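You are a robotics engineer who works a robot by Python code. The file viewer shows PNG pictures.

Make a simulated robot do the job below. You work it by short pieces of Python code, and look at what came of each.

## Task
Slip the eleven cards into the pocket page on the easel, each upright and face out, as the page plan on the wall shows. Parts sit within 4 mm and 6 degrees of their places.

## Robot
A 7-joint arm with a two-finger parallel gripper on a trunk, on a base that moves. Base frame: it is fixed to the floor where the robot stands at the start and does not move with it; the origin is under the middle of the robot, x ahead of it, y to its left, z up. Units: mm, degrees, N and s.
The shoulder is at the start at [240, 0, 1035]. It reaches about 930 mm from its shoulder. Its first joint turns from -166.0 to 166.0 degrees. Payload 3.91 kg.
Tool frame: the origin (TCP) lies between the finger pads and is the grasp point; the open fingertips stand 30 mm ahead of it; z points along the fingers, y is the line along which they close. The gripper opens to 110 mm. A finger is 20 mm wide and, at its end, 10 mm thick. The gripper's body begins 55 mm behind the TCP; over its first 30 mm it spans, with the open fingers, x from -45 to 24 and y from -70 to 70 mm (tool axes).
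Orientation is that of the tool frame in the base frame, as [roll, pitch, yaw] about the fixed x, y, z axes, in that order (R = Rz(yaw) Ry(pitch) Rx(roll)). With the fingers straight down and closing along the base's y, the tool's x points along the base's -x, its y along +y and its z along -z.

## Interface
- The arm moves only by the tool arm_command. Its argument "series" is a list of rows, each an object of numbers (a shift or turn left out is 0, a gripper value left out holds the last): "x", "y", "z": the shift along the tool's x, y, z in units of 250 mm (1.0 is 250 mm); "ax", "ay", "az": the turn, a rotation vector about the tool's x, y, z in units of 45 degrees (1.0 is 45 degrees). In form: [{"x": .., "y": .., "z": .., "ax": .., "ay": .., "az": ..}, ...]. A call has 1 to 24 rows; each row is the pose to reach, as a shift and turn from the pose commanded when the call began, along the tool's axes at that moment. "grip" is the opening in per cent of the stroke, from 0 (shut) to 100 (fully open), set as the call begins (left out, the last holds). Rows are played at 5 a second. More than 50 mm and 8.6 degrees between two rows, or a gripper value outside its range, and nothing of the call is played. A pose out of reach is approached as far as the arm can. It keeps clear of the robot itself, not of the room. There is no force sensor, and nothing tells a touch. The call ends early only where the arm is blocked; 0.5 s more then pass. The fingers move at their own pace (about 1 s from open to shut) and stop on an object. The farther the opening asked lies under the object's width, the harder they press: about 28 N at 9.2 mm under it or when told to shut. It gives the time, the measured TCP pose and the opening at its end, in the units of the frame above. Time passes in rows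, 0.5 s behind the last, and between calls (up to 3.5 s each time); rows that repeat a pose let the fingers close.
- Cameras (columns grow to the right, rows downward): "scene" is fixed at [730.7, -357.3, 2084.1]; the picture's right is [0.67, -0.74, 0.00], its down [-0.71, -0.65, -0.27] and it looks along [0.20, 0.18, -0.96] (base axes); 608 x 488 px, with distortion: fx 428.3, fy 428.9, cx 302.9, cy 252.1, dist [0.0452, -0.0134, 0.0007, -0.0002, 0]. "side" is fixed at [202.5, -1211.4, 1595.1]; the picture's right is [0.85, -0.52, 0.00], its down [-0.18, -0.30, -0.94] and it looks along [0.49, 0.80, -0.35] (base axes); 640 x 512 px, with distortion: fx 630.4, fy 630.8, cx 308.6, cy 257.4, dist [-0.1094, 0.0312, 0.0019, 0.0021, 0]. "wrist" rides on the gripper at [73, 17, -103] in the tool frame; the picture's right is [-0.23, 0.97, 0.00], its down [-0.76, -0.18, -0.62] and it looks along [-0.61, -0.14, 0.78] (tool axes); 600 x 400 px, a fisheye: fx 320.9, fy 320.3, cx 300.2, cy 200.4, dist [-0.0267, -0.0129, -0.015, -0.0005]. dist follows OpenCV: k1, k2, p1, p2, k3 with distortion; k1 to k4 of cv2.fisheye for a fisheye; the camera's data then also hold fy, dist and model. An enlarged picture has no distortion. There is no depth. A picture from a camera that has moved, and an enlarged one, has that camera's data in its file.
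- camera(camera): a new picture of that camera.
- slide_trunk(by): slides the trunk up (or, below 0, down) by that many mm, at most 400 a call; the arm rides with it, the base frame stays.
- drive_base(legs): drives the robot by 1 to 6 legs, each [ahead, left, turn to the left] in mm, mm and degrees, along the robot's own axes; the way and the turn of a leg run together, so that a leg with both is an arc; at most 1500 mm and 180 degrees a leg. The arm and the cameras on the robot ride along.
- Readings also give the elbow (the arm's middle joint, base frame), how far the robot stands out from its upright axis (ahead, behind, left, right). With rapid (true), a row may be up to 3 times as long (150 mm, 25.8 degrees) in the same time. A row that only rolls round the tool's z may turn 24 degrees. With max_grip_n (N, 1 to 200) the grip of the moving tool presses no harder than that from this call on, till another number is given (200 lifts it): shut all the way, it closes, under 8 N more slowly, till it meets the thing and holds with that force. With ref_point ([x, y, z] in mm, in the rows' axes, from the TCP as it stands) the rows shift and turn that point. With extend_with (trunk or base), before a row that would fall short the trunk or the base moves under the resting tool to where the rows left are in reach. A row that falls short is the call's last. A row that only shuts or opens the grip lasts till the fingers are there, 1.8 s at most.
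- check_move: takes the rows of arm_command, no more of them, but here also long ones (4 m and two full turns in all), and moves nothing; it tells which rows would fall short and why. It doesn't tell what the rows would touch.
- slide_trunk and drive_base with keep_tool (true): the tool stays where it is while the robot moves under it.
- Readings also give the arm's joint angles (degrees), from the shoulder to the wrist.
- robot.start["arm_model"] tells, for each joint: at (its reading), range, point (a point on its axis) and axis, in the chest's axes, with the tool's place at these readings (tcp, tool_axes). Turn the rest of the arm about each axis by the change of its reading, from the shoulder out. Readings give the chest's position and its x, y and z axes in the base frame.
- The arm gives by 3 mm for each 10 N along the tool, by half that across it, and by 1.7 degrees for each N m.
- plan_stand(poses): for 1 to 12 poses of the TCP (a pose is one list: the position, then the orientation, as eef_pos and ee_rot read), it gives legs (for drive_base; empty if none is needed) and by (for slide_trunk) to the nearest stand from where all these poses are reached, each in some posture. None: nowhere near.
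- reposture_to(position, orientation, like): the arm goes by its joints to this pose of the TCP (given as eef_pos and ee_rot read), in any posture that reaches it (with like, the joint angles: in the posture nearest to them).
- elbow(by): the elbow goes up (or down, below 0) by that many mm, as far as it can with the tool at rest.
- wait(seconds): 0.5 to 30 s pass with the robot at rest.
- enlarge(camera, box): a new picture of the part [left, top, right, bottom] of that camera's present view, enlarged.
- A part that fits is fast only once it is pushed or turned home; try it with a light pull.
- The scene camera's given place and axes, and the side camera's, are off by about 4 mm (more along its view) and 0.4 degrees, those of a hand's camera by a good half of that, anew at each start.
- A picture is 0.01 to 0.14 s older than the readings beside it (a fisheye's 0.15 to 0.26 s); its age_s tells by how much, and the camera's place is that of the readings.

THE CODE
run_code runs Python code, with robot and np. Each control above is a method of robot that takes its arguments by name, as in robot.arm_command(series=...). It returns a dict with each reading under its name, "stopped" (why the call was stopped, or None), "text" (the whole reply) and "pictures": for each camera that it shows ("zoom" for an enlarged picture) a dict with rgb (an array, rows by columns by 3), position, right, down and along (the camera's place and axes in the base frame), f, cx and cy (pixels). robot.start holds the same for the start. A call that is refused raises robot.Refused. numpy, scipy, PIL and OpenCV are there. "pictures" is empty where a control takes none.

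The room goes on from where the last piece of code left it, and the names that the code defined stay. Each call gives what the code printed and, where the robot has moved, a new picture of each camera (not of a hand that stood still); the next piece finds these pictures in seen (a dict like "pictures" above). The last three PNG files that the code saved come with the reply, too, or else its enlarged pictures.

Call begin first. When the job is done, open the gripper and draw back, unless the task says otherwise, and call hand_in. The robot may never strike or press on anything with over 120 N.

Request:
begin()

```text
The code runs in /workdir/runs/start0.
clock: 0.0
eef_pos: [471.2, -104.5, 1213.5]
ee_rot: [180.0, -0.1, 180.0]
opening: 110.1
joint angles: [-49.2, 120.4, 39.4, 112.2, 37.2, 115.2, 89.6]
elbow: [450.9, 209.2, 1239.3]
trunk travel left (down, up): [-550.0, 132.0]
robot x, y, heading: [-2.7, -0.4, 0.0]
stands out: [532.0, 340.0, 340.0, 340.0]
chest position: [140.4, -0.8, 1036.1]
chest axes: [[1.0, 0.0, 0.0], [0.0, 1.0, 0.0], [0.0, 0.0, 1.0]]
at 0 s; pictures: scene, wrist, side
```

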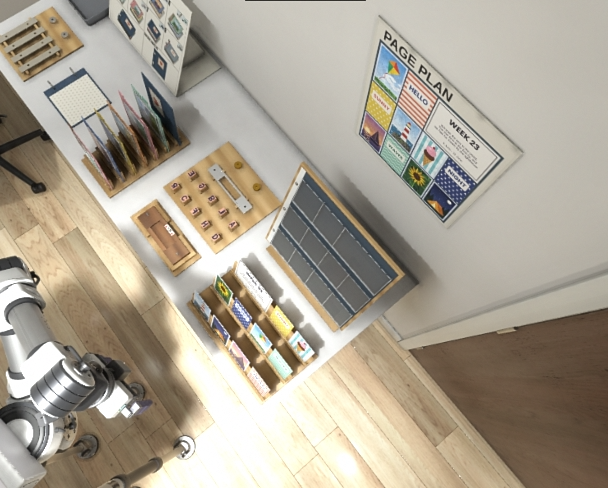

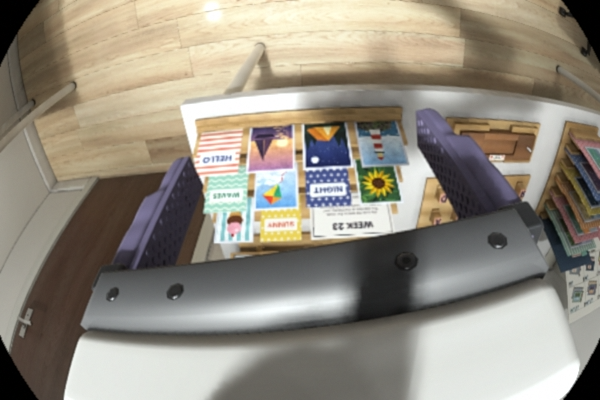

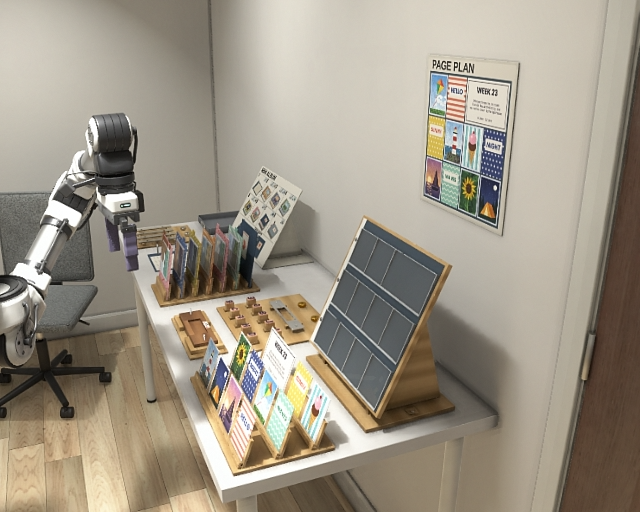

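```python
import cv2, json
from PIL import Image
print({k:v for k,v in robot.start.items() if k not in('pictures','text')})
for k,p in robot.start['pictures'].items(): print(k,{a:b for a,b in p.items() if a!='rgb'})
def save(p,name):
    Image.fromarray(p['rgb'] if isinstance(p,dict) else p).save(name)
r=robot.enlarge(camera='side',box=[400,45,560,245]); save(r['pictures']['zoom'],'a.png'); print(r['text'])
r=robot.enlarge(camera='side',box=[290,200,470,440]); save(r['pictures']['zoom'],'b.png')
r=robot.enlarge(camera='side',box=[180,315,350,485]); save(r['pictures']['zoom'],'c.png')
print({a:b for a,b in r['pictures']['zoom'].items() if a!='rgb'})
```

```text
{'stopped': None, 'clock': 0.0, 'eef_pos': [471.2, -104.5, 1213.5], 'ee_rot': [180.0, -0.1, 180.0], 'opening': 110.1, 'joint angles': [-49.2, 120.4, 39.4, 112.2, 37.2, 115.2, 89.6], 'elbow': [450.9, 209.2, 1239.3], 'trunk travel left (down, up)': [-550.0, 132.0], 'robot x, y, heading': [-2.7, -0.4, 0.0], 'stands out': [532.0, 340.0, 340.0, 340.0], 'chest position': [140.4, -0.8, 1036.1], 'chest axes': [[1.0, 0.0, 0.0], [0.0, 1.0, 0.0], [0.0, 0.0, 1.0]], 'arm_model': {'at': [-49.21, 120.43, 39.35, 112.25, 37.18, 115.16, 89.65], 'range': [[-164.0, 164.0], [-66.0, 124.0], [-147.0, 147.0], [2.0, 147.0], [-164.0, 164.0], [-115.0, 115.0], [-172.0, 172.0]], 'point': [[100.0, 0.0, 100.0], [100.0, 0.0, 0.0], [160.8, 70.5, 54.7], [310.7, 209.9, 205.9], [331.4, 117.5, 280.3], [330.0, -104.0, 384.4], [330.0, -104.1, 314.4]], 'axis': [[0.0, 0.0, -1.0], [0.7571, -0.6533, 0.0], [0.5633, 0.6528, 0.5065], [0.7953, -0.2621, -0.5467], [-0.0058, -0.905, 0.4254], [1.0, -0.0063, 0.0003], [0.0003, -0.0002, -1.0]], 'slides': [False, False, False, False, False, False, False], 'tcp': [330.1, -104.1, 179.4], 'tool_axes': [[-1.0, 0.0001, -0.0003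], [0.0001, 1.0, -0.0002], [0.0003, -0.0002, -1.0]]}}
scene {'position': array([ 730.7, -357.3, 2084.1]), 'right': array([ 0.6719, -0.7406,  0.    ]), 'down': array([-0.7125, -0.6463, -0.2733]), 'along': array([ 0.2024,  0.1836, -0.9619]), 'f': 428.3, 'cx': 302.9, 'cy': 252.1, 'fy': 428.9, 'dist': array([ 0.0452, -0.0134,  0.0007, -0.0002,  0.    ]), 'model': 'radial', 'age_s': 0.045}
wrist {'position': array([ 396.3,  -87.6, 1316.8]), 'right': array([ 0.2275,  0.9738, -0.001 ]), 'down': array([ 0.7624, -0.1775,  0.6223]), 'along': array([ 0.6059, -0.1423, -0.7828]), 'f': 320.9, 'cx': 300.2, 'cy': 200.4, 'fy': 320.3, 'dist': array([-0.0267, -0.0129, -0.015 , -0.0005]), 'model': 'fisheye', 'age_s': 0.244}
side {'position': array([  202.5, -1211.4,  1595.1]), 'right': array([ 0.8543, -0.5198,  0.    ]), 'down': array([-0.1804, -0.2965, -0.9378]), 'along': array([ 0.4874,  0.8012, -0.3471]), 'f': 630.4, 'cx': 308.6, 'cy': 257.4, 'fy': 630.8, 'dist': array([-0.1094,  0.0312,  0.0019,  0.0021,  0.    ]), 'model': 'radial', 'age_s': 0.046}
2.48 times; it has an f, cx and cy of its own
{'position': array([  202.5, -1211.4,  1595.1]), 'right': array([ 0.8543, -0.5198,  0.    ]), 'down': array([-0.1804, -0.2965, -0.9378]), 'along': array([ 0.4874,  0.8012, -0.3471]), 'f': 1857.4, 'cx': 451.7, 'cy': -169.9, 'age_s': 0.046}
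at 0 s; pictures: a.png, b.png, c.png
```

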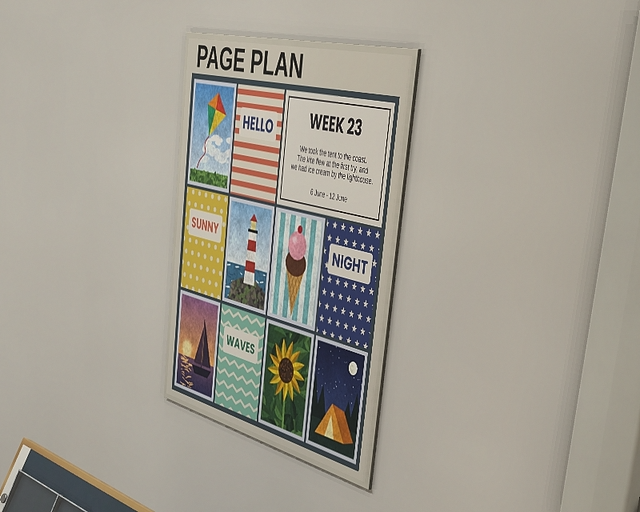

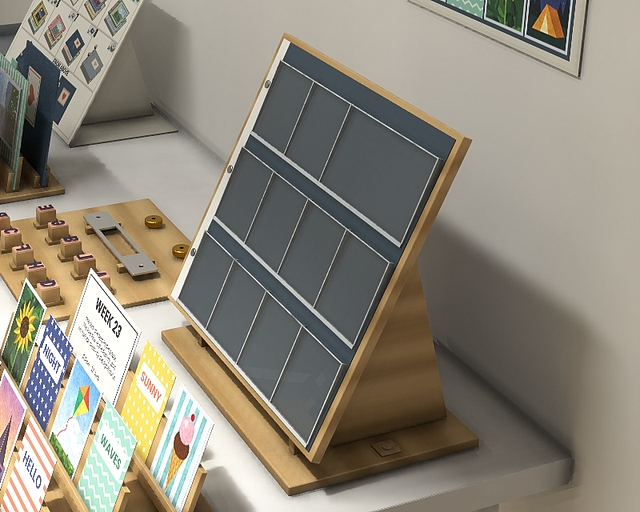

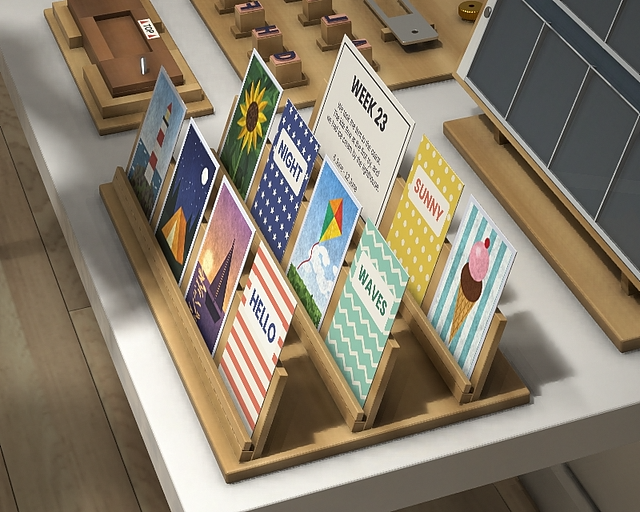

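```python
r=robot.enlarge(camera='scene',box=[255,155,425,340]); sc_e=r['pictures']['zoom']; save(sc_e,'a.png'); print({a:b for a,b in sc_e.items() if a!='rgb'})
r=robot.enlarge(camera='scene',box=[180,250,330,410]); sc_r=r['pictures']['zoom'];save(sc_r,'b.png');print({a:b for a,b in sc_r.items() if a!='rgb'})
r=robot.enlarge(camera='side',box=[340,210,460,306]); save(r['pictures']['zoom'],'c.png')
```

```text
{'position': array([ 730.7, -357.3, 2084.1]), 'right': array([ 0.6719, -0.7406,  0.    ]), 'down': array([-0.7125, -0.6463, -0.2733]), 'along': array([ 0.2024,  0.1836, -0.9619]), 'f': 1130.3, 'cx': 206.5, 'cy': 255.3, 'age_s': 0.045}
{'position': array([ 730.7, -357.3, 2084.1]), 'right': array([ 0.6719, -0.7406,  0.    ]), 'down': array([-0.7125, -0.6463, -0.2733]), 'along': array([ 0.2024,  0.1836, -0.9619]), 'f': 1312.6, 'cx': 449.9, 'cy': 6.4, 'age_s': 0.045}
at 0 s; pictures: a.png, b.png, c.png
```

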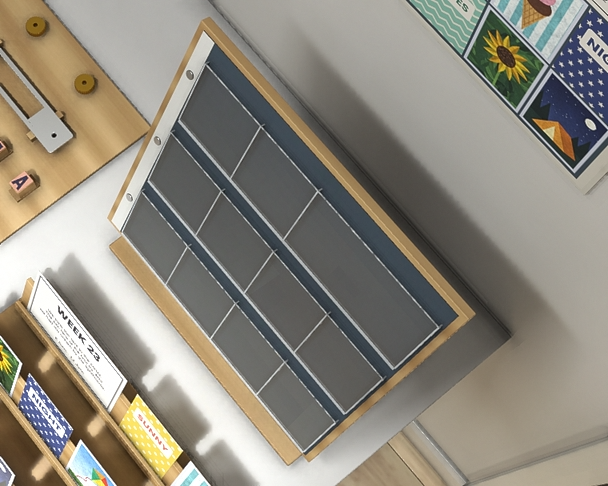

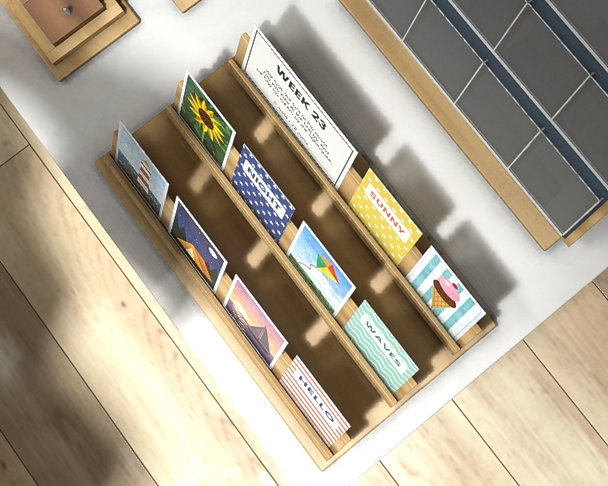

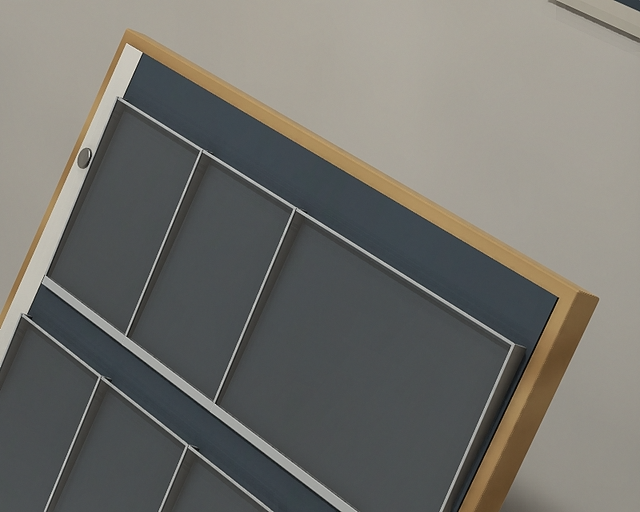

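```python
from scipy.spatial.transform import Rotation as Rot
def Rcam(p): return np.array([p['right'],p['down'],p['along']])
def KD(p):
    K=np.array([[p['f'],0,p['cx']],[0,p.get('fy',p['f']),p['cy']],[0,0,1.]]); return K
def ray(p,u,v):
    K=KD(p); pt=np.array([[[u,v]]],float)
    m=p.get('model')
    if m=='fisheye': n=cv2.fisheye.undistortPoints(pt,K,np.array(p['dist'],float))[0,0]
    elif m=='radial': n=cv2.undistortPoints(pt,K,np.array(p['dist'],float))[0,0]
    else: n=np.array([(u-p['cx'])/K[0,0],(v-p['cy'])/K[1,1]])
    d=Rcam(p).T@np.array([n[0],n[1],1.]); return np.array(p['position'],float),d/np.linalg.norm(d)
def proj(p,X):
    X=np.atleast_2d(np.array(X,float)); c=(X-p['position'])@Rcam(p).T
    K=KD(p); m=p.get('model')
    if m=='fisheye':
        r=np.hypot(c[:,0],c[:,1]); th=np.arctan2(r,c[:,2]); k=p['dist']
        td=th*(1+k[0]*th**2+k[1]*th**4+k[2]*th**6+k[3]*th**8)
        n=c[:,:2]*(td/np.maximum(r,1e-9))[:,None]
        return n*[K[0,0],K[1,1]]+[K[0,2],K[1,2]]
    if m=='radial':
        return cv2.projectPoints(c,np.zeros(3),np.zeros(3),K,np.array(p['dist'],float))[0][:,0]
    return c[:,:2]/c[:,2:]*[K[0,0],K[1,1]]+[K[0,2],K[1,2]]
def tri(*obs):
    A=np.zeros((3,3));b=np.zeros(3);rs=[]
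    for p,u,v in obs:
        o,d=ray(p,u,v);M=np.eye(3)-np.outer(d,d);A+=M;b+=M@o;rs.append((o,M))
    X=np.linalg.solve(A,b)
    return X,[round(float(np.linalg.norm(M@(X-o))),1) for o,M in rs]
def onplane(p,u,v,P0,n):
    o,d=ray(p,u,v); return o+d*((np.array(P0)-o)@n)/(d@n)
def zoom(cam,box,name=None):
    z=robot.enlarge(camera=cam,box=[int(b) for b in box])['pictures']['zoom']
    if name: save(z,name)
    return z
np.set_printoptions(precision=2,suppress=True,linewidth=160)
sd_e=zoom('side',[290,200,470,440]); sd_r=zoom('side',[180,315,350,485])
for nm,a,b in [('TL',(209,18),(286,34)),('TR',(474,313),(471,139)),('BL',(108,218),(170,297)),('BR',(306,461),(316,463)),
  ('r1TL',(208,61),(281,61)),('r1TR',(440,326),(440,159)),('r1BR',(394,367),(400,246)),('r1BL',(178,121),(251,134)),('r2TL',(172,132),(243,147)),('r2TR',(384,378),(389,263)),('r3TL',(143,191),(206,232)),('r3TR',(334,425),(347,365)),('r3BR',(302,450),(308,448))]:
    print(nm,*tri((sc_e,*a),(sd_e,*b)))
for nm,a,b in [('wTL',(257,25),(346,35)),('wTR',(357,152),(415,122)),('icTL',(433,246),(470,195)),('icTR',(485,313),(517,254)),('lhTL',(120,121),(162,66)),('heTL',(298,355),(263,243)),('heTR',(351,426),(297,305)),('sfTL',(187,71),(254,49)),('waTL',(365,299),(369,219)),('waTR',(419,368),(410,279)),('rackBR',(324,470),(226,478)),('rackTR',(497,324),(530,394))]:
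    print(nm,*tri((sc_r,*a),(sd_r,*b)))
zoom('side',[385,300,445,360],'a.png');zoom('side',[355,365,435,435],'b.png');zoom('side',[225,400,305,480],'c.png');
```

```text
TL [1087.28  -29.92 1159.79] [5.3, 5.3]
TR [1038.66 -379.65 1154.91] [1.8, 1.8]
BL [944.31  -5.83 848.53] [4.0, 4.0]
BR [ 892.01 -355.83  841.04] [0.9, 0.9]
r1TL [1064.47  -50.9  1136.56] [4.2, 4.2]
r1TR [1016.32 -365.37 1134.85] [2.4, 2.4]
r1BR [ 981.98 -358.49 1051.46] [3.5, 3.5]
r1BL [1027.45  -46.14 1053.48] [3.2, 3.2]
r2TL [1018.41  -44.94 1038.95] [4.0, 4.0]
r2TR [ 970.92 -357.93 1036.36] [4.1, 4.1]
r3TL [974.73 -37.87 939.39] [4.9, 4.9]
r3TR [ 925.86 -353.45  937.57] [0.7, 0.7]
r3BR [ 894.6  -343.46  850.14] [3.5, 3.5]
wTL [838.82 -11.64 915.8 ] [5.9, 5.9]
wTR [ 815.69 -160.92  914.2 ] [5.1, 5.1]
icTL [ 799.1  -267.04  912.78] [6.2, 6.2]
icTR [ 788.41 -340.07  909.72] [4.8, 4.8]
lhTL [691.1   17.61 914.17] [6.3, 6.3]
heTL [ 651.97 -243.51  910.13] [6.2, 6.2]
heTR [ 640.01 -317.49  909.76] [6.4, 6.4]
sfTL [764.73   5.4  915.12] [6.0, 6.0]
waTL [ 725.88 -254.1   910.32] [5.7, 5.7]
waTR [ 714.85 -328.39  909.26] [5.6, 5.6]
rackBR [ 585.97 -321.67  802.65] [7.9, 7.9]
rackTR [ 793.   -353.36  805.97] [5.9, 5.9]
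at 0 s; pictures: a.png, b.png, c.png
```

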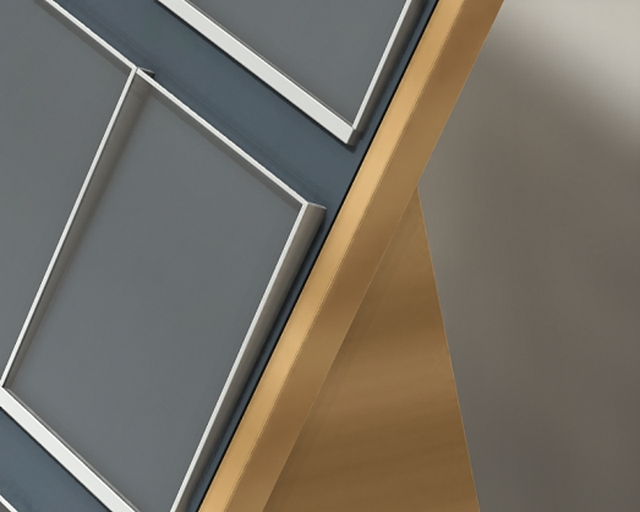

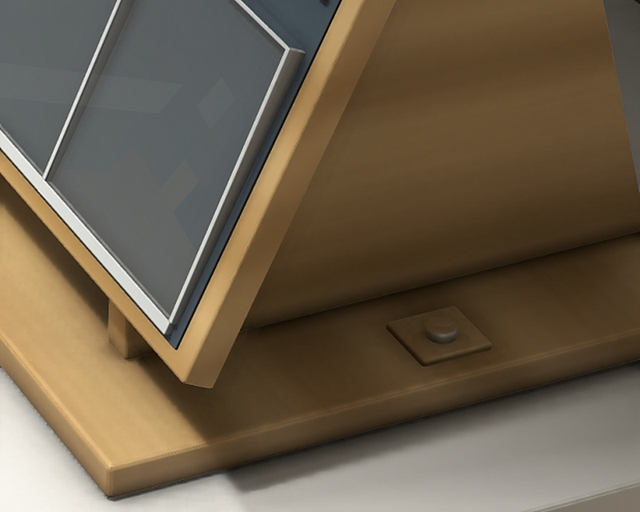

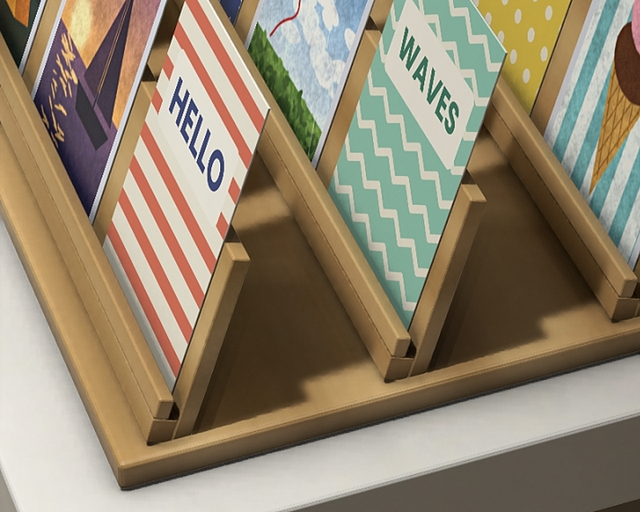

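```python
S0=robot.start['pictures']
sc=S0['scene']; sd=S0['side']
print('table corner',*tri((sc,268,418),(sd,222,490)))
for uv in [(268,418),(150,265),(50,135),(0,72),(417,283),(340,355)]:
    print(uv,onplane(sc,*uv,[0,0,790],np.array([0,0,1.])))
zoom('side',[70,150,190,290],'a.png');zoom('scene',[0,240,220,488],'b.png');zoom('side',[0,100,260,512],'c.png');
```

```text
table corner [ 561.5  -353.94  800.15] [20.2, 20.2]
(268, 418) [ 578.48 -362.93  790.  ]
(150, 265) [654.22 212.61 790.  ]
(50, 135) [736.03 790.18 790.  ]
(0, 72) [ 777.64 1106.17  790.  ]
(417, 283) [1165.39 -435.65  790.  ]
(340, 355) [ 844.15 -401.26  790.  ]
at 0 s; pictures: a.png, b.png, c.png
```

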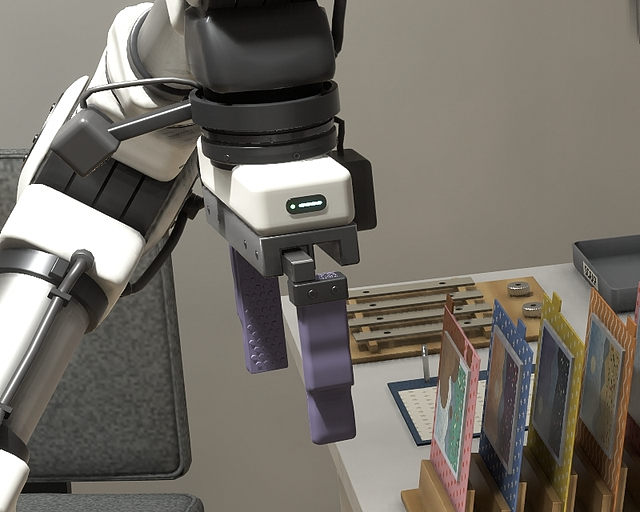

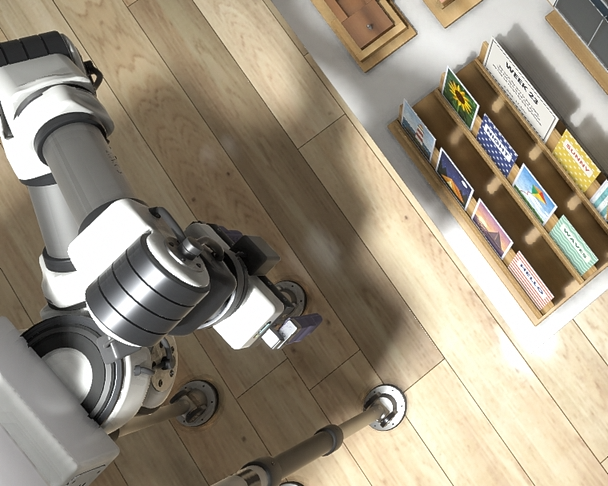

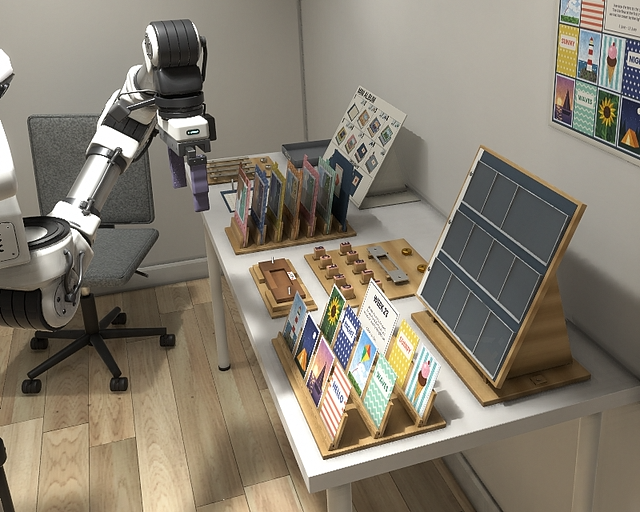

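```python
Z=np.array([0,0,1.])
for uv in [(185,447),(88,445),(135,392),(130,487)]:
    print(uv,onplane(sc,*uv,[0,0,0],Z))
w0=S0['wrist']
for uv in [(72,87),(260,47),(32,102)]:
    print(uv,onplane(w0,*uv,[0,0,0],Z))
yaw=np.radians(-8.6)
F=np.array([np.cos(yaw),np.sin(yaw),0]); L=np.array([-np.sin(yaw),np.cos(yaw),0])
def Rcard(lean,side=1,Fv=None):
    # lean: deg that card's top leans away from robot; tool z down along the card; side=+1: camera (tool +x) on the left
    Fv=F if Fv is None else Fv
    Lv=np.cross(Z,Fv)
    a=np.radians(lean); up=np.cos(a)*Z+np.sin(a)*Fv
    z=-up; x=side*Lv; y=np.cross(z,x)
    return np.array([x,y,z]).T
def rpy(R): return Rot.from_matrix(R).as_euler('xyz',degrees=True)
def Rof(e): return Rot.from_euler('xyz',e,degrees=True).as_matrix()
for side in (1,-1):
    poses=[]
    for P,lean in [((685,-20,935),20),((646,-280,935),20),((794,-303,935),20),((827,-86,935),20),((850,-86,1030),20),((1055,-90,1270),0),((1025,-290,1270),5),((970,-77,1040),-3),((935,-314,1040),-3)]:
        poses.append([*P,*rpy(Rcard(lean,side))])
    print(side,robot.plan_stand(poses=[[float(x) for x in p] for p in poses])['text'])
zoom('scene',[20,370,220,488],'a.png');
```

```text
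(185, 447) [ 154.13 -174.86    0.  ]
(88, 445) [-122.64  149.44    0.  ]
(135, 392) [159.59 163.34   0.  ]
(130, 487) [-109.17 -113.45    0.  ]
(72, 87) [  428.68 -1294.21     0.  ]
(260, 47) [ 601.02 -304.56    0.  ]
(32, 102) [  355.16 -1671.24     0.  ]
1 legs: [[225.0, -150.0, 0.0]]
by: 100.0
-1 legs: [[225.0, -150.0, 0.0]]
by: 100.0
at 0 s; pictures: scene, wrist, side, a.png
```

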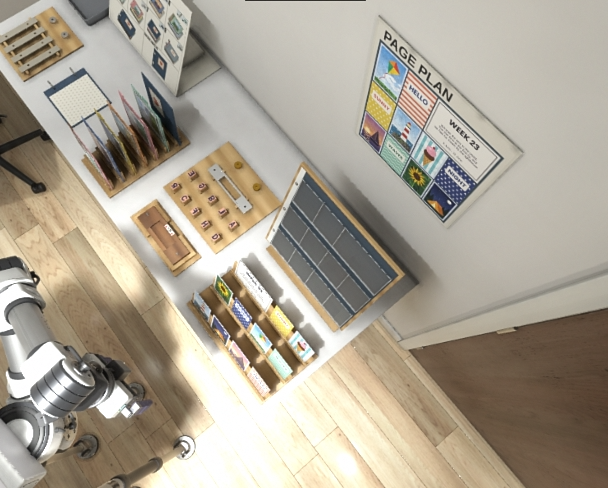

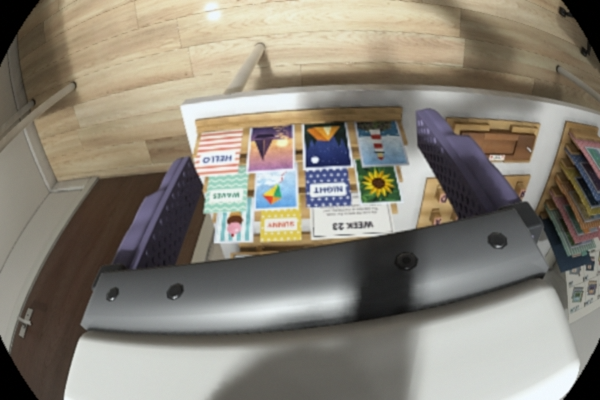

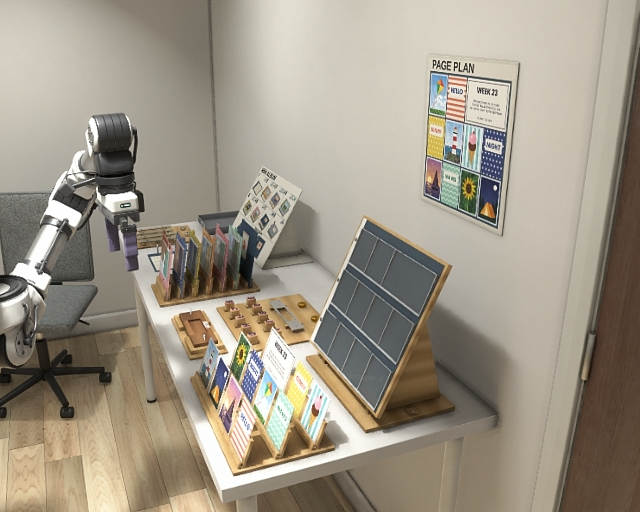

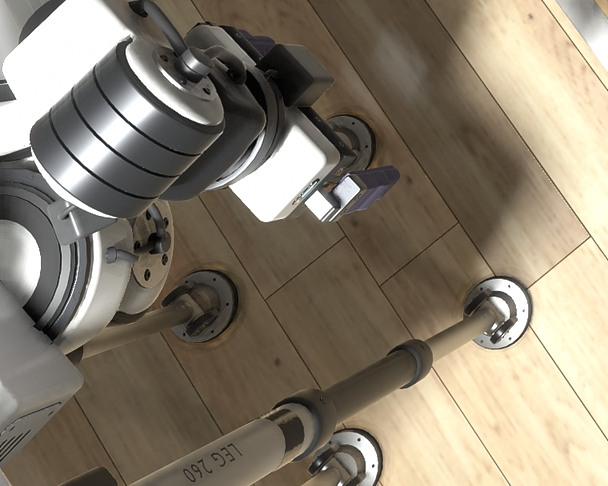

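```python
AM=robot.start['arm_model']
J0=np.array(AM['at']);JR=np.array(AM['range']);JP=np.array(AM['point']);JA=np.array(AM['axis']);JA/=np.linalg.norm(JA,axis=1)[:,None]
def rod(a,t):
    K=np.array([[0,-a[2],a[1]],[a[2],0,-a[0]],[-a[1],a[0],0]]);return np.eye(3)+np.sin(t)*K+(1-np.cos(t))*K@K
def fk(q,chest,full=False):
    R=np.eye(3);t=np.array(chest,float);pts=[];axs=[]
    for i in range(7):
        pts.append(R@JP[i]+t);axs.append(R@JA[i])
        Ri=rod(JA[i],np.radians(q[i]-J0[i])); t=t+R@(JP[i]-Ri@JP[i]); R=R@Ri
    P=R@np.array(AM['tcp'])+t; Rt=R@np.array(AM['tool_axes']).T
    return (P,Rt,np.array(pts),np.array(axs)) if full else (P,Rt)
def ik(P,R,chest,q0,it=100):
    q=np.array(q0,float)
    for _ in range(it):
        p,r,pts,axs=fk(q,chest,True)
        e=np.r_[P-p,200*Rot.from_matrix(R@r.T).as_rotvec()]
        J=np.vstack([np.cross(axs,p-pts).T,200*axs.T])
        Jp=J.T@np.linalg.inv(J@J.T+25*np.eye(6))
        mid=JR.mean(1);hw=(JR[:,1]-JR[:,0])/2
        g=-((q-mid)/hw)**5*0.05
        dq=Jp@e+(np.eye(7)-Jp@J)@g*(1 if _<it-10 else 0)
        dq*=min(1,0.25/np.abs(dq).max())
        q=np.clip(q+np.degrees(dq),JR[:,0],JR[:,1])
    return q,np.linalg.norm(e)
def margin(q): return np.minimum(q-JR[:,0],JR[:,1]-q).min()
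tg=[((685,-20,935),20),((646,-280,935),20),((794,-303,935),20),((827,-86,935),20),((850,-86,1030),20),((1070,-90,1270),10),((1040,-290,1270),10),((970,-77,1040),-3),((935,-314,1040),-3)]
for side in (1,-1):
  for chest in [(365,-150,1136),(350,-150,1160),(365,-80,1160)]:
    print(side,chest)
    q=J0.copy()
    for P,lean in tg:
        q,e=ik(np.array(P,float),Rcard(lean,side),chest,q)
        print('  ',P,q.round(0),round(e,1),round(margin(q)),fk(q,chest,True)[2][3].round(0))
```

```text
1 (365, -150, 1136)
   (685, -20, 935) [-91.  71.  85. 137.  81. 115. 172.] 193.2 0 [ 497.  193. 1024.]
   (646, -280, 935) [-43.  75.  87. 144.  76. 102. 172.] 5.2 0 [ 745.   61. 1046.]
   (794, -303, 935) [-34.  67.  77. 118.  84. 115. 172.] 69.4 0 [ 761.   10. 1003.]
   (827, -86, 935) [-64.  74.  81. 116.  84. 115. 172.] 179.4 0 [ 648.  147. 1040.]
   (850, -86, 1030) [-56.  78.  68. 106.  72. 115. 172.] 183.0 0 [ 691.  126. 1075.]
   (1070, -90, 1270) [-14. 117.  75.   7.  81. 115. 172.] 344.7 0 [ 782. -105. 1305.]
   (1040, -290, 1270) [  3. 116.  77.  13.  79. 115. 172.] 280.4 0 [ 782. -199. 1303.]
   (970, -77, 1040) [-58.  89.  73. 101.  89. 104. 172.] 221.6 0 [ 685.  137. 1140.]
   (935, -314, 1040) [-31.  90.  74. 104.  89. 104. 172.] 119.5 0 [ 790.    8. 1145.]
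1 (350, -150, 1160)
   (685, -20, 935) [-90.  74.  90. 136.  87. 115. 172.] 198.7 0 [ 482.  196. 1060.]
   (646, -280, 935) [-44.  70.  90. 142.  82. 106. 172.] 17.2 0 [ 718.   60. 1038.]
   (794, -303, 935) [-35.  67.  80. 115.  87. 115. 172.] 82.5 0 [ 743.   11. 1023.]
   (827, -86, 935) [-64.  74.  84. 114.  88. 115. 172.] 187.4 0 [ 635.  145. 1064.]
   (850, -86, 1030) [-56.  78.  71. 105.  76. 115. 172.] 188.6 0 [ 676.  125. 1096.]
   (1070, -90, 1270) [-19. 113.  75.  17.  81. 115. 172.] 375.6 0 [ 771.  -78. 1311.]
   (1040, -290, 1270) [  3. 114.  78.  14.  81. 115. 172.] 282.7 0 [ 774. -200. 1314.]
   (970, -77, 1040) [-57.  90.  78.  99.  90.  99. 172.] 226.7 0 [ 674.  134. 1169.]
   (935, -314, 1040) [-32.  91.  78. 102.  89. 100. 172.] 127.0 0 [ 775.    9. 1174.]
1 (365, -80, 1160)
   (685, -20, 935) [-82.  69.  90. 142.  84. 115. 172.] 144.2 0 [ 547.  248. 1031.]
   (646, -280, 935) [-29.  82.  93. 137.  78.  91. 170.] 0.0 2 [ 793.   62. 1107.]
   (794, -303, 935) [-24.  68.  79. 112.  87. 112. 172.] 59.2 0 [ 785.   26. 1029.]
   (827, -86, 935) [-56.  71.  83. 117.  87. 115. 172.] 147.4 0 [ 684.  184. 1044.]
   (850, -86, 1030) [-49.  76.  70. 110.  75. 115. 172.] 146.3 0 [ 720.  165. 1084.]
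   (1070, -90, 1270) [-11. 114.  76.  16.  81. 115. 172.] 318.8 0 [ 792.  -51. 1312.]
   (1040, -290, 1270) [  6. 114.  77.  21.  79. 115. 172.] 247.3 0 [ 787. -147. 1311.]
   (970, -77, 1040) [-52.  90.  77. 103.  89. 100. 172.] 191.5 0 [ 716.  180. 1166.]
   (935, -314, 1040) [-22.  92.  79.  99.  89.  99. 172.] 104.8 0 [ 811.   25. 1179.]
-1 (365, -150, 1136)
   (685, -20, 935) [-91. 103.  96. 140.  74.  92.  53.] 0.0 7 [ 491.  203. 1211.]
   (646, -280, 935) [-43.  95.  93. 144.  70.  83.  -1.] 0.0 3 [ 753.   67. 1167.]
   (794, -303, 935) [-36.  97.  95. 118.  68.  88.  19.] 0.0 27 [ 774.   34. 1174.]
   (827, -86, 935) [-65. 101.  98. 117.  70.  93.  49.] 0.0 22 [ 647.  156. 1199.]
   (850, -86, 1030) [-64. 108.  89. 111.  61. 100.  51.] 0.0 15 [ 648.  142. 1246.]
   (1070, -90, 1270) [-15. 123. 116.  21.  56. 115.  95.] 49.8 0 [ 773.  -98. 1319.]
   (1040, -290, 1270) [ -3. 124. 112.  32.  49. 115.  69.] 23.3 0 [ 772. -164. 1326.]
   (970, -77, 1040) [-61. 103.  85. 101.  78.  90.  57.] 0.0 21 [ 668.  137. 1222.]
   (935, -314, 1040) [-34. 103.  84. 104.  79.  91.  28.] 0.0 21 [ 775.   16. 1221.]
-1 (350, -150, 1160)
   (685, -20, 935) [-88. 101. 101. 137.  78.  91.  52.] 0.0 10 [ 495.  204. 1222.]
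   (646, -280, 935) [-42.  94.  98. 142.  74.  82.   2.] 0.0 5 [ 739.   67. 1179.]
   (794, -303, 935) [-35.  95.  98. 115.  70.  88.  21.] 0.0 27 [ 763.   29. 1186.]
   (827, -86, 935) [-63.  99. 101. 114.  73.  92.  50.] 0.0 23 [ 645.  150. 1210.]
   (850, -86, 1030) [-62. 106.  92. 109.  63.  99.  52.] 0.0 16 [ 646.  138. 1258.]
   (1070, -90, 1270) [-13. 118. 107.  16.  69. 115.  96.] 45.6 0 [ 771. -109. 1322.]
   (1040, -290, 1270) [ -2. 122. 112.  30.  52. 115.  70.] 12.7 0 [ 762. -170. 1342.]
   (970, -77, 1040) [-59. 102.  88.  99.  80.  88.  58.] 0.0 22 [ 663.  132. 1235.]
   (935, -314, 1040) [-33. 101.  87. 102.  81.  89.  29.] 0.0 23 [ 765.   12. 1232.]
-1 (365, -80, 1160)
   (685, -20, 935) [-80. 100. 100. 143.  76.  88.  38.] 0.0 4 [ 563.  264. 1214.]
   (646, -280, 935) [-28.  92.  97. 137.  74.  81.  -8.] 0.0 10 [ 799.   59. 1168.]
   (794, -303, 935) [-25.  94.  97. 112.  70.  87.  14.] 0.0 28 [ 806.   40. 1178.]
   (827, -86, 935) [-56.  98. 100. 118.  72.  90.  39.] 0.0 25 [ 696.  195. 1203.]
   (850, -86, 1030) [-55. 105.  90. 112.  61.  97.  42.] 0.0 18 [ 694.  185. 1252.]
   (1070, -90, 1270) [-15. 123. 112.  31.  53. 115.  83.] 12.4 0 [ 773.  -33. 1344.]
   (1040, -290, 1270) [  7. 121. 114.  25.  51. 115.  66.] 17.4 0 [ 774. -150. 1335.]
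   (970, -77, 1040) [-53. 102.  87. 103.  80.  88.  48.] 0.0 22 [ 704.  180. 1237.]
   (935, -314, 1040) [-23. 101.  87.  99.  81.  90.  23.] 0.0 23 [ 803.   28. 1232.]
at 0 s; pictures: none, as the robot has not moved
```

```python
r=robot.slide_trunk(by=120); print(r['text'])
r=robot.drive_base(legs=[[240,-110,0]]); print(r['text'])
```

```text
clock: 2.0
eef_pos: [470.1, -105.3, 1333.9]
ee_rot: [180.0, -0.1, 180.0]
opening: 110.1
joint angles: [-49.2, 120.4, 39.4, 112.3, 37.2, 115.2, 89.6]
elbow: [448.4, 209.9, 1360.3]
trunk travel left (down, up): [-670.0, 12.0]
robot x, y, heading: [-2.7, -0.4, 0.0]
stands out: [533.0, 340.0, 340.0, 340.0]
chest position: [139.7, -0.0, 1155.3]
chest axes: [[1.0, 0.0, -0.0002], [0.0, 1.0, 0.0], [0.0002, 0.0, 1.0]]
clock: 4.2
eef_pos: [709.2, -212.4, 1334.3]
ee_rot: [-180.0, 0.0, -179.8]
opening: 110.1
joint angles: [-49.2, 120.4, 39.3, 112.2, 37.2, 115.2, 89.6]
elbow: [689.0, 99.3, 1358.7]
trunk travel left (down, up): [-670.0, 13.0]
robot x, y, heading: [243.1, -108.0, 0.3]
stands out: [533.0, 340.0, 340.0, 340.0]
chest position: [380.7, -110.1, 1155.0]
chest axes: [[1.0, 0.0036, -0.0004], [-0.0036, 1.0, 0.0002], [0.0004, -0.0002, 1.0]]
at 4 s; pictures: scene, wrist, side
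```

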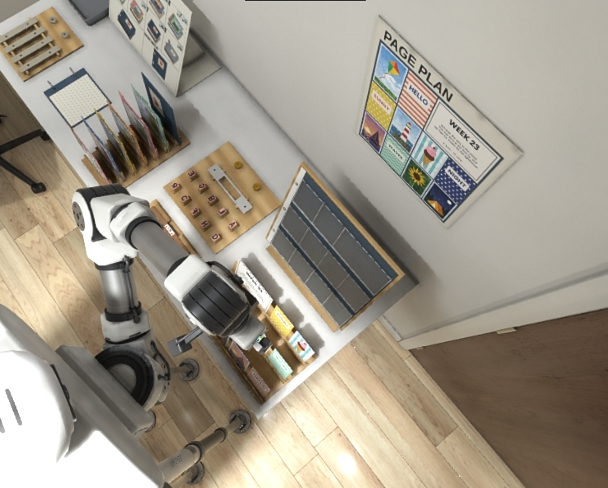

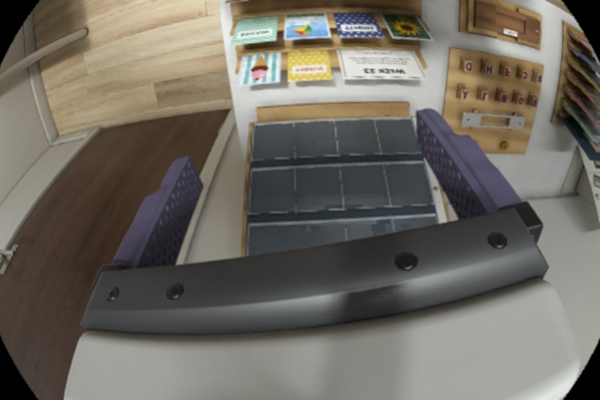

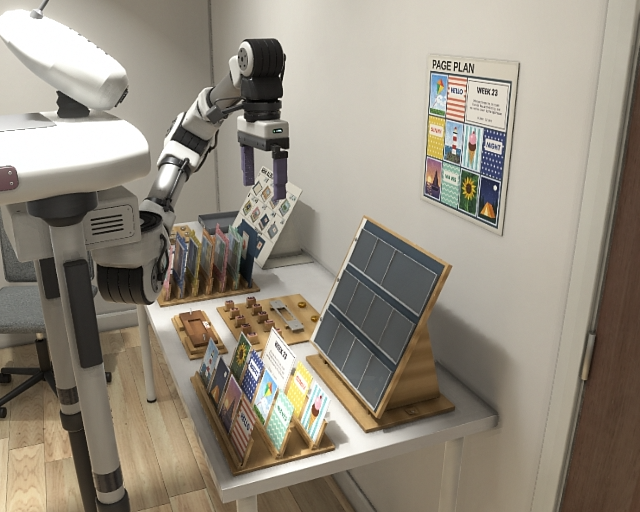

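```python
class St: pass
st=St(); st.P=np.array(r['eef_pos'],float); st.R=Rof(r['ee_rot']); st.last=r; st.log=[]
def rows_to(wps,step=35,astep=7):
    rows=[];P0,R0=st.P,st.R;Pa,Ra=P0,R0
    for w in wps:
        P,R=np.array(w[0],float),w[1]; s=w[2] if len(w)>2 else step
        rv=Rot.from_matrix(Ra.T@R).as_rotvec()
        n=max(1,int(np.ceil(max(np.linalg.norm(P-Pa)/s,np.degrees(np.linalg.norm(rv))/astep)-1e-6)))
        for i in range(1,n+1):
            rows.append((Pa+(P-Pa)*i/n,Ra@Rot.from_rotvec(rv*i/n).as_matrix()))
        Pa,Ra=P,R
    return rows
def enc(rows):
    out=[]
    for P,R in rows:
        d=st.R.T@(P-st.P)/250; a=np.degrees(Rot.from_matrix(st.R.T@R).as_rotvec())/45
        out.append(dict(x=float(d[0]),y=float(d[1]),z=float(d[2]),ax=float(a[0]),ay=float(a[1]),az=float(a[2])))
    return out
def go(*wps,grip=None,step=35,astep=7,hold=1,quiet=False,**kw):
    rows=rows_to(wps,step,astep) if wps else [(st.P,st.R)]
    rows+= [rows[-1]]*hold
    while rows:
        ch,rows=rows[:24],rows[24:]
        a=dict(series=enc(ch),**kw)
        if grip is not None: a['grip']=float(grip)
        r=robot.arm_command(**a); st.last=r
        st.P,st.R=ch[-1]
        e=np.array(r['eef_pos'])-st.P; er=np.degrees(Rot.from_matrix(Rof(r['ee_rot'])@st.R.T).as_rotvec())
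        st.log.append((st.P.copy(),st.R.copy(),e,er,r['joint angles']))
        if r['stopped'] or np.linalg.norm(e)>8:
            print('STOP',r['text']); raise RuntimeError('stopped')
    if not quiet: print('at',st.P,'err',e,er,'open',r['opening'],'q',np.round(r['joint angles']),'elb',np.round(r['elbow']))
    return r
def chk(*wps):
    print(robot.check_move(series=enc([(np.array(w[0],float),w[1]) for w in wps]))['text'])
CAMP=np.array([73,17,-103.])
Rdown=Rof([180,0,180])
def Rz(d): return Rot.from_euler('z',d,degrees=True).as_matrix()
def Ry(d): return Rot.from_euler('y',d,degrees=True).as_matrix()
def Rx(d): return Rot.from_euler('x',d,degrees=True).as_matrix()
R1=Rz(0)@Ry(-35)@Rdown
print(R1)
chk(((790,-190,1160),R1))
r=go(((790,-190,1160),R1)); print(r['text']); print(r['pictures'].keys())
```

```text
[[-0.82  0.    0.57]
 [ 0.    1.    0.  ]
 [-0.57  0.   -0.82]]
every row is in reach
at [ 790. -190. 1160.] err [ 1.2 -1.2  1.5] [0.16 0.3  0.21] open 110.1 q [-58. 106.  53. 147.  85.  98.  88.] elb [ 684.  166. 1271.]
clock: 6.1
eef_pos: [791.2, -191.2, 1161.5]
ee_rot: [179.8, 34.7, -179.9]
opening: 110.1
joint angles: [-58.1, 105.7, 52.8, 146.6, 85.2, 97.9, 88.5]
elbow: [684.0, 165.5, 1270.8]
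joints allow a turn about the tool's z of: [80.0, -260.0]
trunk travel left (down, up): [-670.0, 13.0]
robot x, y, heading: [243.5, -108.2, 0.3]
stands out: [577.0, 340.0, 342.0, 340.0]
chest position: [380.9, -110.1, 1155.3]
chest axes: [[1.0, 0.0037, -0.0001], [-0.0037, 1.0, -0.0001], [0.0001, 0.0001, 1.0]]
dict_keys([])
at 6 s; pictures: scene, wrist, side
```

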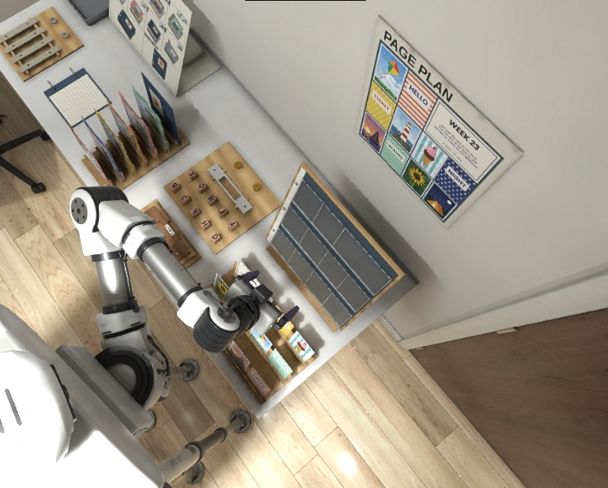

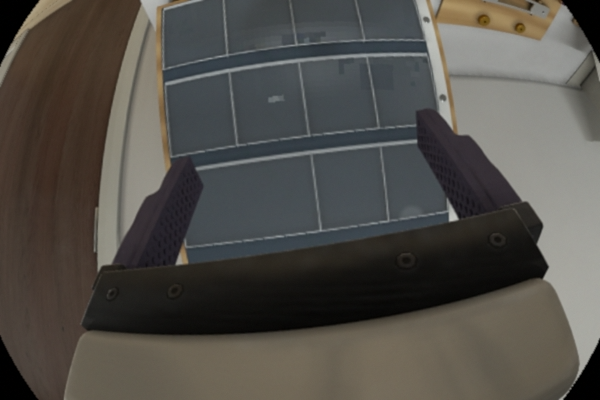

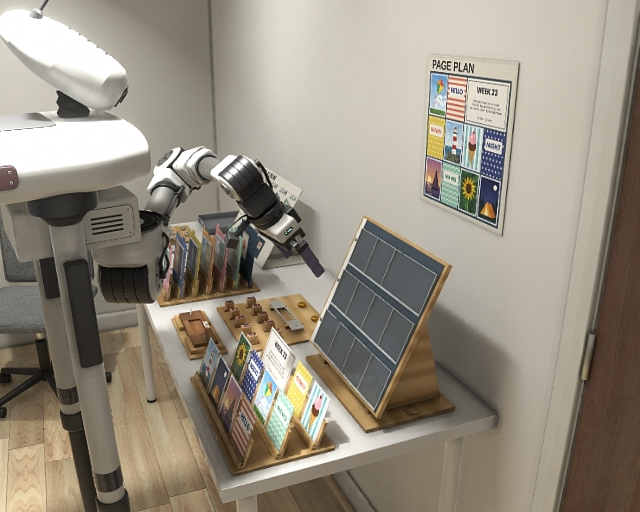

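```python
views=[]
def snap(boxes,tag):
    out=[]
    for b in boxes:
        z=zoom('wrist',b); z['Pc']=st.P.copy(); z['Rc']=st.R.copy(); z['Pm']=np.array(st.last['eef_pos']); z['Rm']=Rof(st.last['ee_rot']); z['tag']=tag; z['cam']='wrist'
        views.append(z); out.append(z)
    return out
zs=snap([[150,0,470,260],[150,40,300,170],[330,20,470,140]],'e1')
for z,n in zip(zs,'abc'): save(z,n+'.png'); print({a:b for a,b in z.items() if a in('position','f','cx','cy','right','down','along')},z['rgb'].shape)
z=zs[0]; print(z['Rm'].T@(z['position']-z['Pm']), Rcam(z)@z['Rm'])
print(seen['wrist']['along'])
```

```text
{'position': array([ 673.6, -174.3, 1202.7]), 'right': array([0.18, 0.97, 0.13]), 'down': array([ 0.27, -0.18,  0.94]), 'along': array([ 0.94, -0.14, -0.3 ]), 'f': 444.7, 'cx': 275.6, 'cy': 444.4} (600, 600, 3)
{'position': array([ 673.6, -174.3, 1202.7]), 'right': array([0.18, 0.97, 0.13]), 'down': array([ 0.27, -0.18,  0.94]), 'along': array([ 0.94, -0.14, -0.3 ]), 'f': 1048.4, 'cx': 600.2, 'cy': 670.8} (600, 600, 3)
{'position': array([ 673.6, -174.3, 1202.7]), 'right': array([0.18, 0.97, 0.13]), 'down': array([ 0.27, -0.18,  0.94]), 'along': array([ 0.94, -0.14, -0.3 ]), 'f': 998.5, 'cx': -94.3, 'cy': 765.1} (600, 600, 3)
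[  73.21   17.46 -100.74] [[-0.23  0.97 -0.  ]
 [-0.76 -0.18 -0.62]
 [-0.61 -0.14  0.78]]
[ 0.94 -0.14 -0.3 ]
at 6 s; pictures: a.png, b.png, c.png
```

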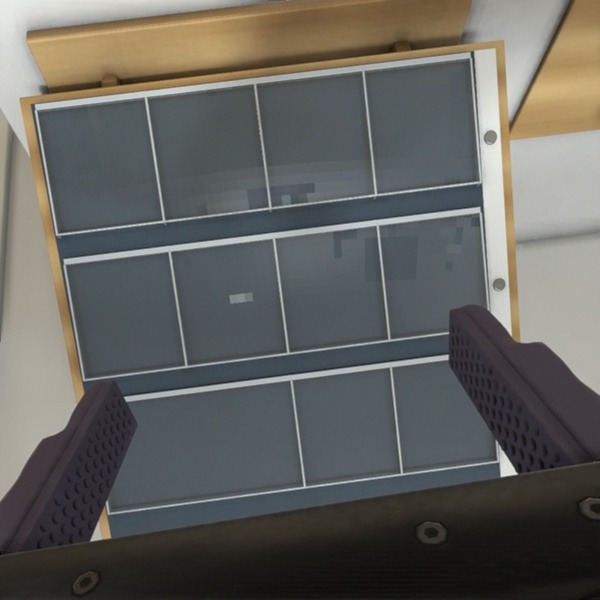

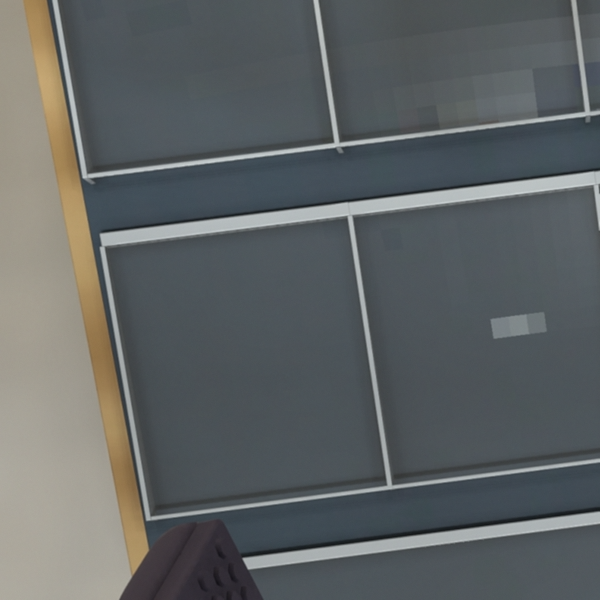

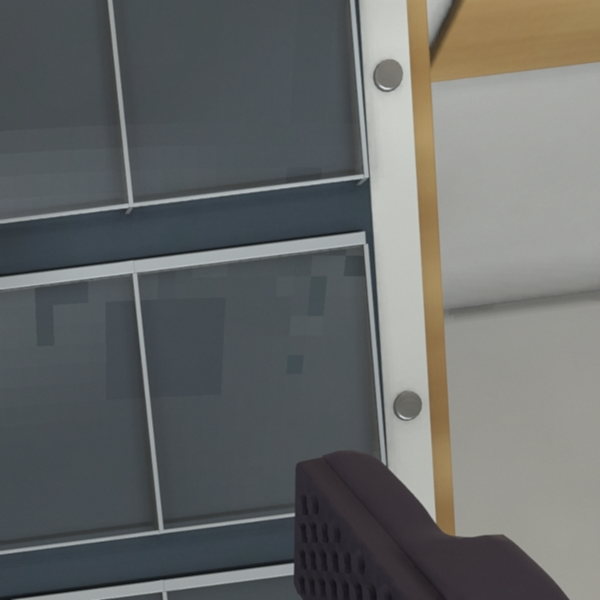

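```python
r=robot.wait(seconds=1); print(r['eef_pos'],r['ee_rot'])
def tile(ims,n=3,s=0.5):
    ims=[cv2.resize(i['rgb'] if isinstance(i,dict) else i,None,fx=s,fy=s,interpolation=cv2.INTER_AREA) for i in ims]
    h=max(i.shape[0] for i in ims);w=max(i.shape[1] for i in ims)
    out=np.zeros((h*((len(ims)+n-1)//n),w*n,3),np.uint8)
    for k,i in enumerate(ims): out[k//n*h:k//n*h+i.shape[0],k%n*w:k%n*w+i.shape[1]]=i
    return out
def settle(s=0.5):
    st.last=robot.wait(seconds=s); return st.last
allz=[]
for tag,P,R in [('e2',(820,-280,1150),Rz(20)@Ry(-30)@Rdown),('e3',(860,-110,1150),Rz(-20)@Ry(-25)@Rdown),('e4',(900,-170,1230),Rz(0)@Ry(-10)@Rdown)]:
    chk((P,R)); go((P,R)); r=settle(); print(r['eef_pos'])
    allz+=snap([[150,0,470,260]],tag)
save(tile(allz,3,0.7),'a.png')
```

```text
[791.1, -191.3, 1161.6] [179.7, 34.6, -179.9]
every row is in reach
at [ 820. -280. 1150.] err [2.  0.4 0.3] [ 0.27 -0.22  0.2 ] open 110.1 q [-34. 116.  69. 131.  84. 103.  62.] elb [ 761.   43. 1321.]
[822.0, -279.6, 1150.4]
every row is in reach
at [ 860. -110. 1150.] err [1.9 0.9 0.2] [-0.17  0.06  0.12] open 110.1 q [-70.  93.  57. 133.  83.  94. 135.] elb [ 631.  215. 1192.]
[861.5, -110.2, 1150.6]
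every row is in reach
at [ 900. -170. 1230.] err [ 1.2 -0.5 -1. ] [0.2  0.1  0.23] open 110.1 q [-51. 111.  61. 108.  69. 104. 115.] elb [ 715.  126. 1300.]
[901.2, -170.7, 1228.9]
at 13 s; pictures: scene, wrist, side, a.png
```

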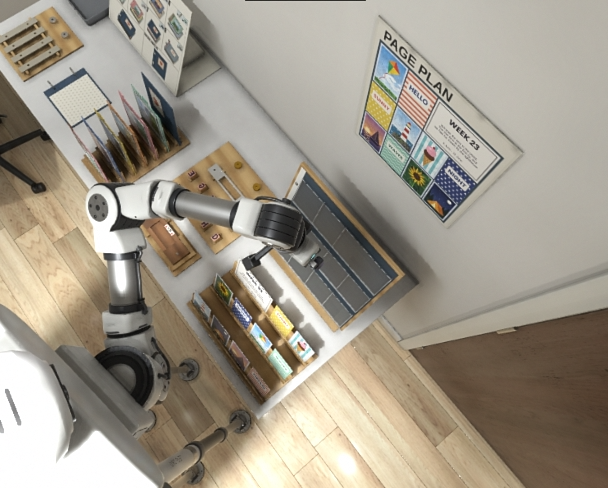

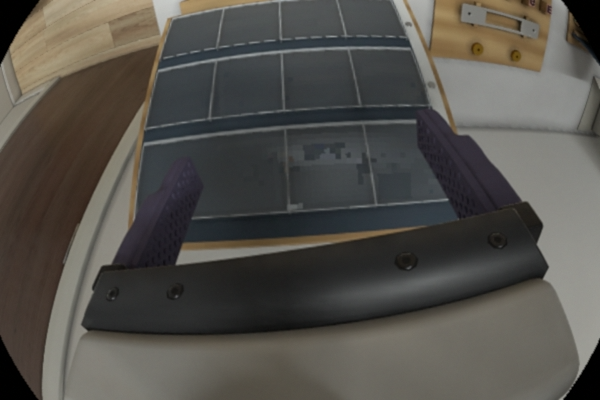

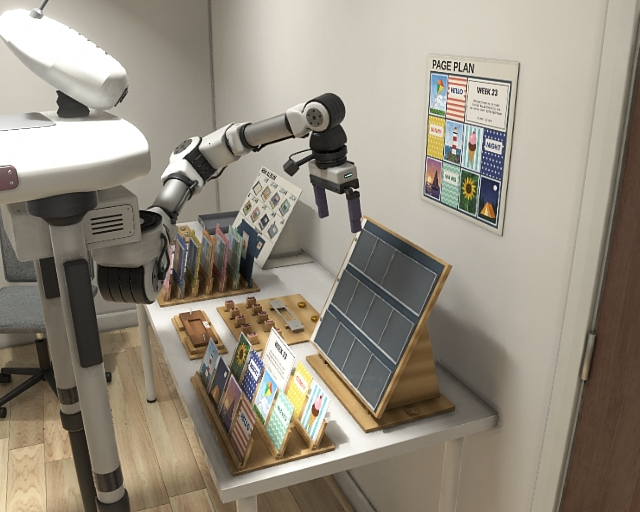

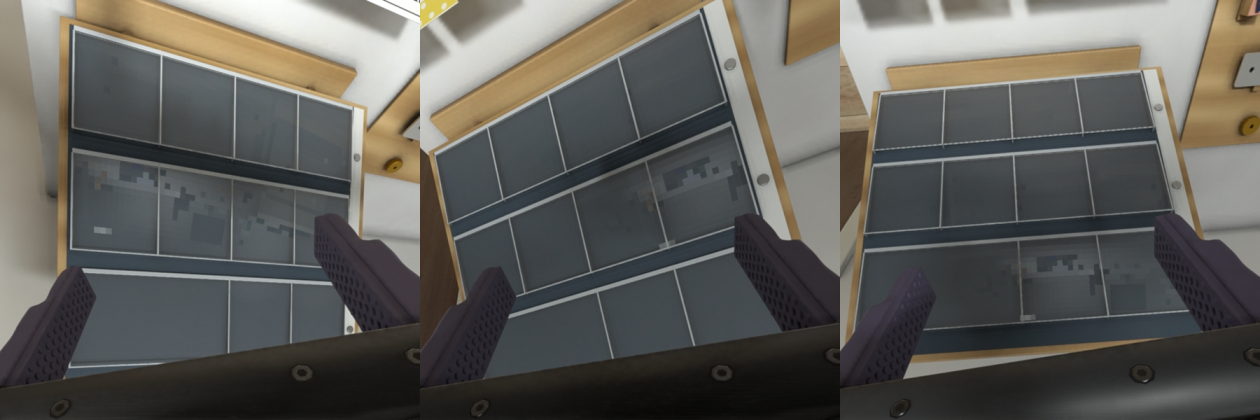

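```python
allz=[]
for tag,P,R in [('e5',(900,-270,1180),Rcard(-10,-1)),('e6',(985,-280,1260),Rcard(0,-1)),('e7',(960,-130,1230),Rcard(-5,-1)),('e8',(870,-170,1080),Rcard(-15,-1)),('r1',(790,-260,1060),Rcard(-15,-1))]:
    chk((P,R)); go((P,R)); r=settle()
    allz+=snap([[150,0,470,260]],tag)
save(tile(allz,3,0.7),'a.png')
```

```text
every row is in reach
at [ 900. -270. 1180.] err [ 1.5 -0.9 -1.6] [0.21 0.07 0.  ] open 110.1 q [-38. 112.  70. 109.  71.  96.  23.] elb [ 757.   68. 1301.]
every row is in reach
at [ 985. -280. 1260.] err [ 1.9 -0.9  0.5] [ 0.02  0.1  -0.1 ] open 110.1 q [-23. 117.  75.  74.  67. 111.  40.] elb [ 786.  -14. 1325.]
every row is in reach
at [ 960. -130. 1230.] err [ 1.8 -0.3  0.3] [-0.03 -0.2   0.  ] open 110.1 q [-50. 111.  67.  94.  69. 106.  46.] elb [ 722.  119. 1297.]
every row is in reach
at [ 870. -170. 1080.] err [ 0.8 -1.   0.9] [0.03 0.2  0.1 ] open 110.1 q [-58. 101.  73. 131.  84.  89.  24.] elb [ 693.  171. 1232.]
every row is in reach
at [ 790. -260. 1060.] err [ 1.5 -0.6  0.4] [0.03 0.2  0.1 ] open 110.1 q [-44. 106.  75. 140.  83.  87.   1.] elb [ 750.  110. 1262.]
at 24 s; pictures: scene, wrist, side, a.png
```

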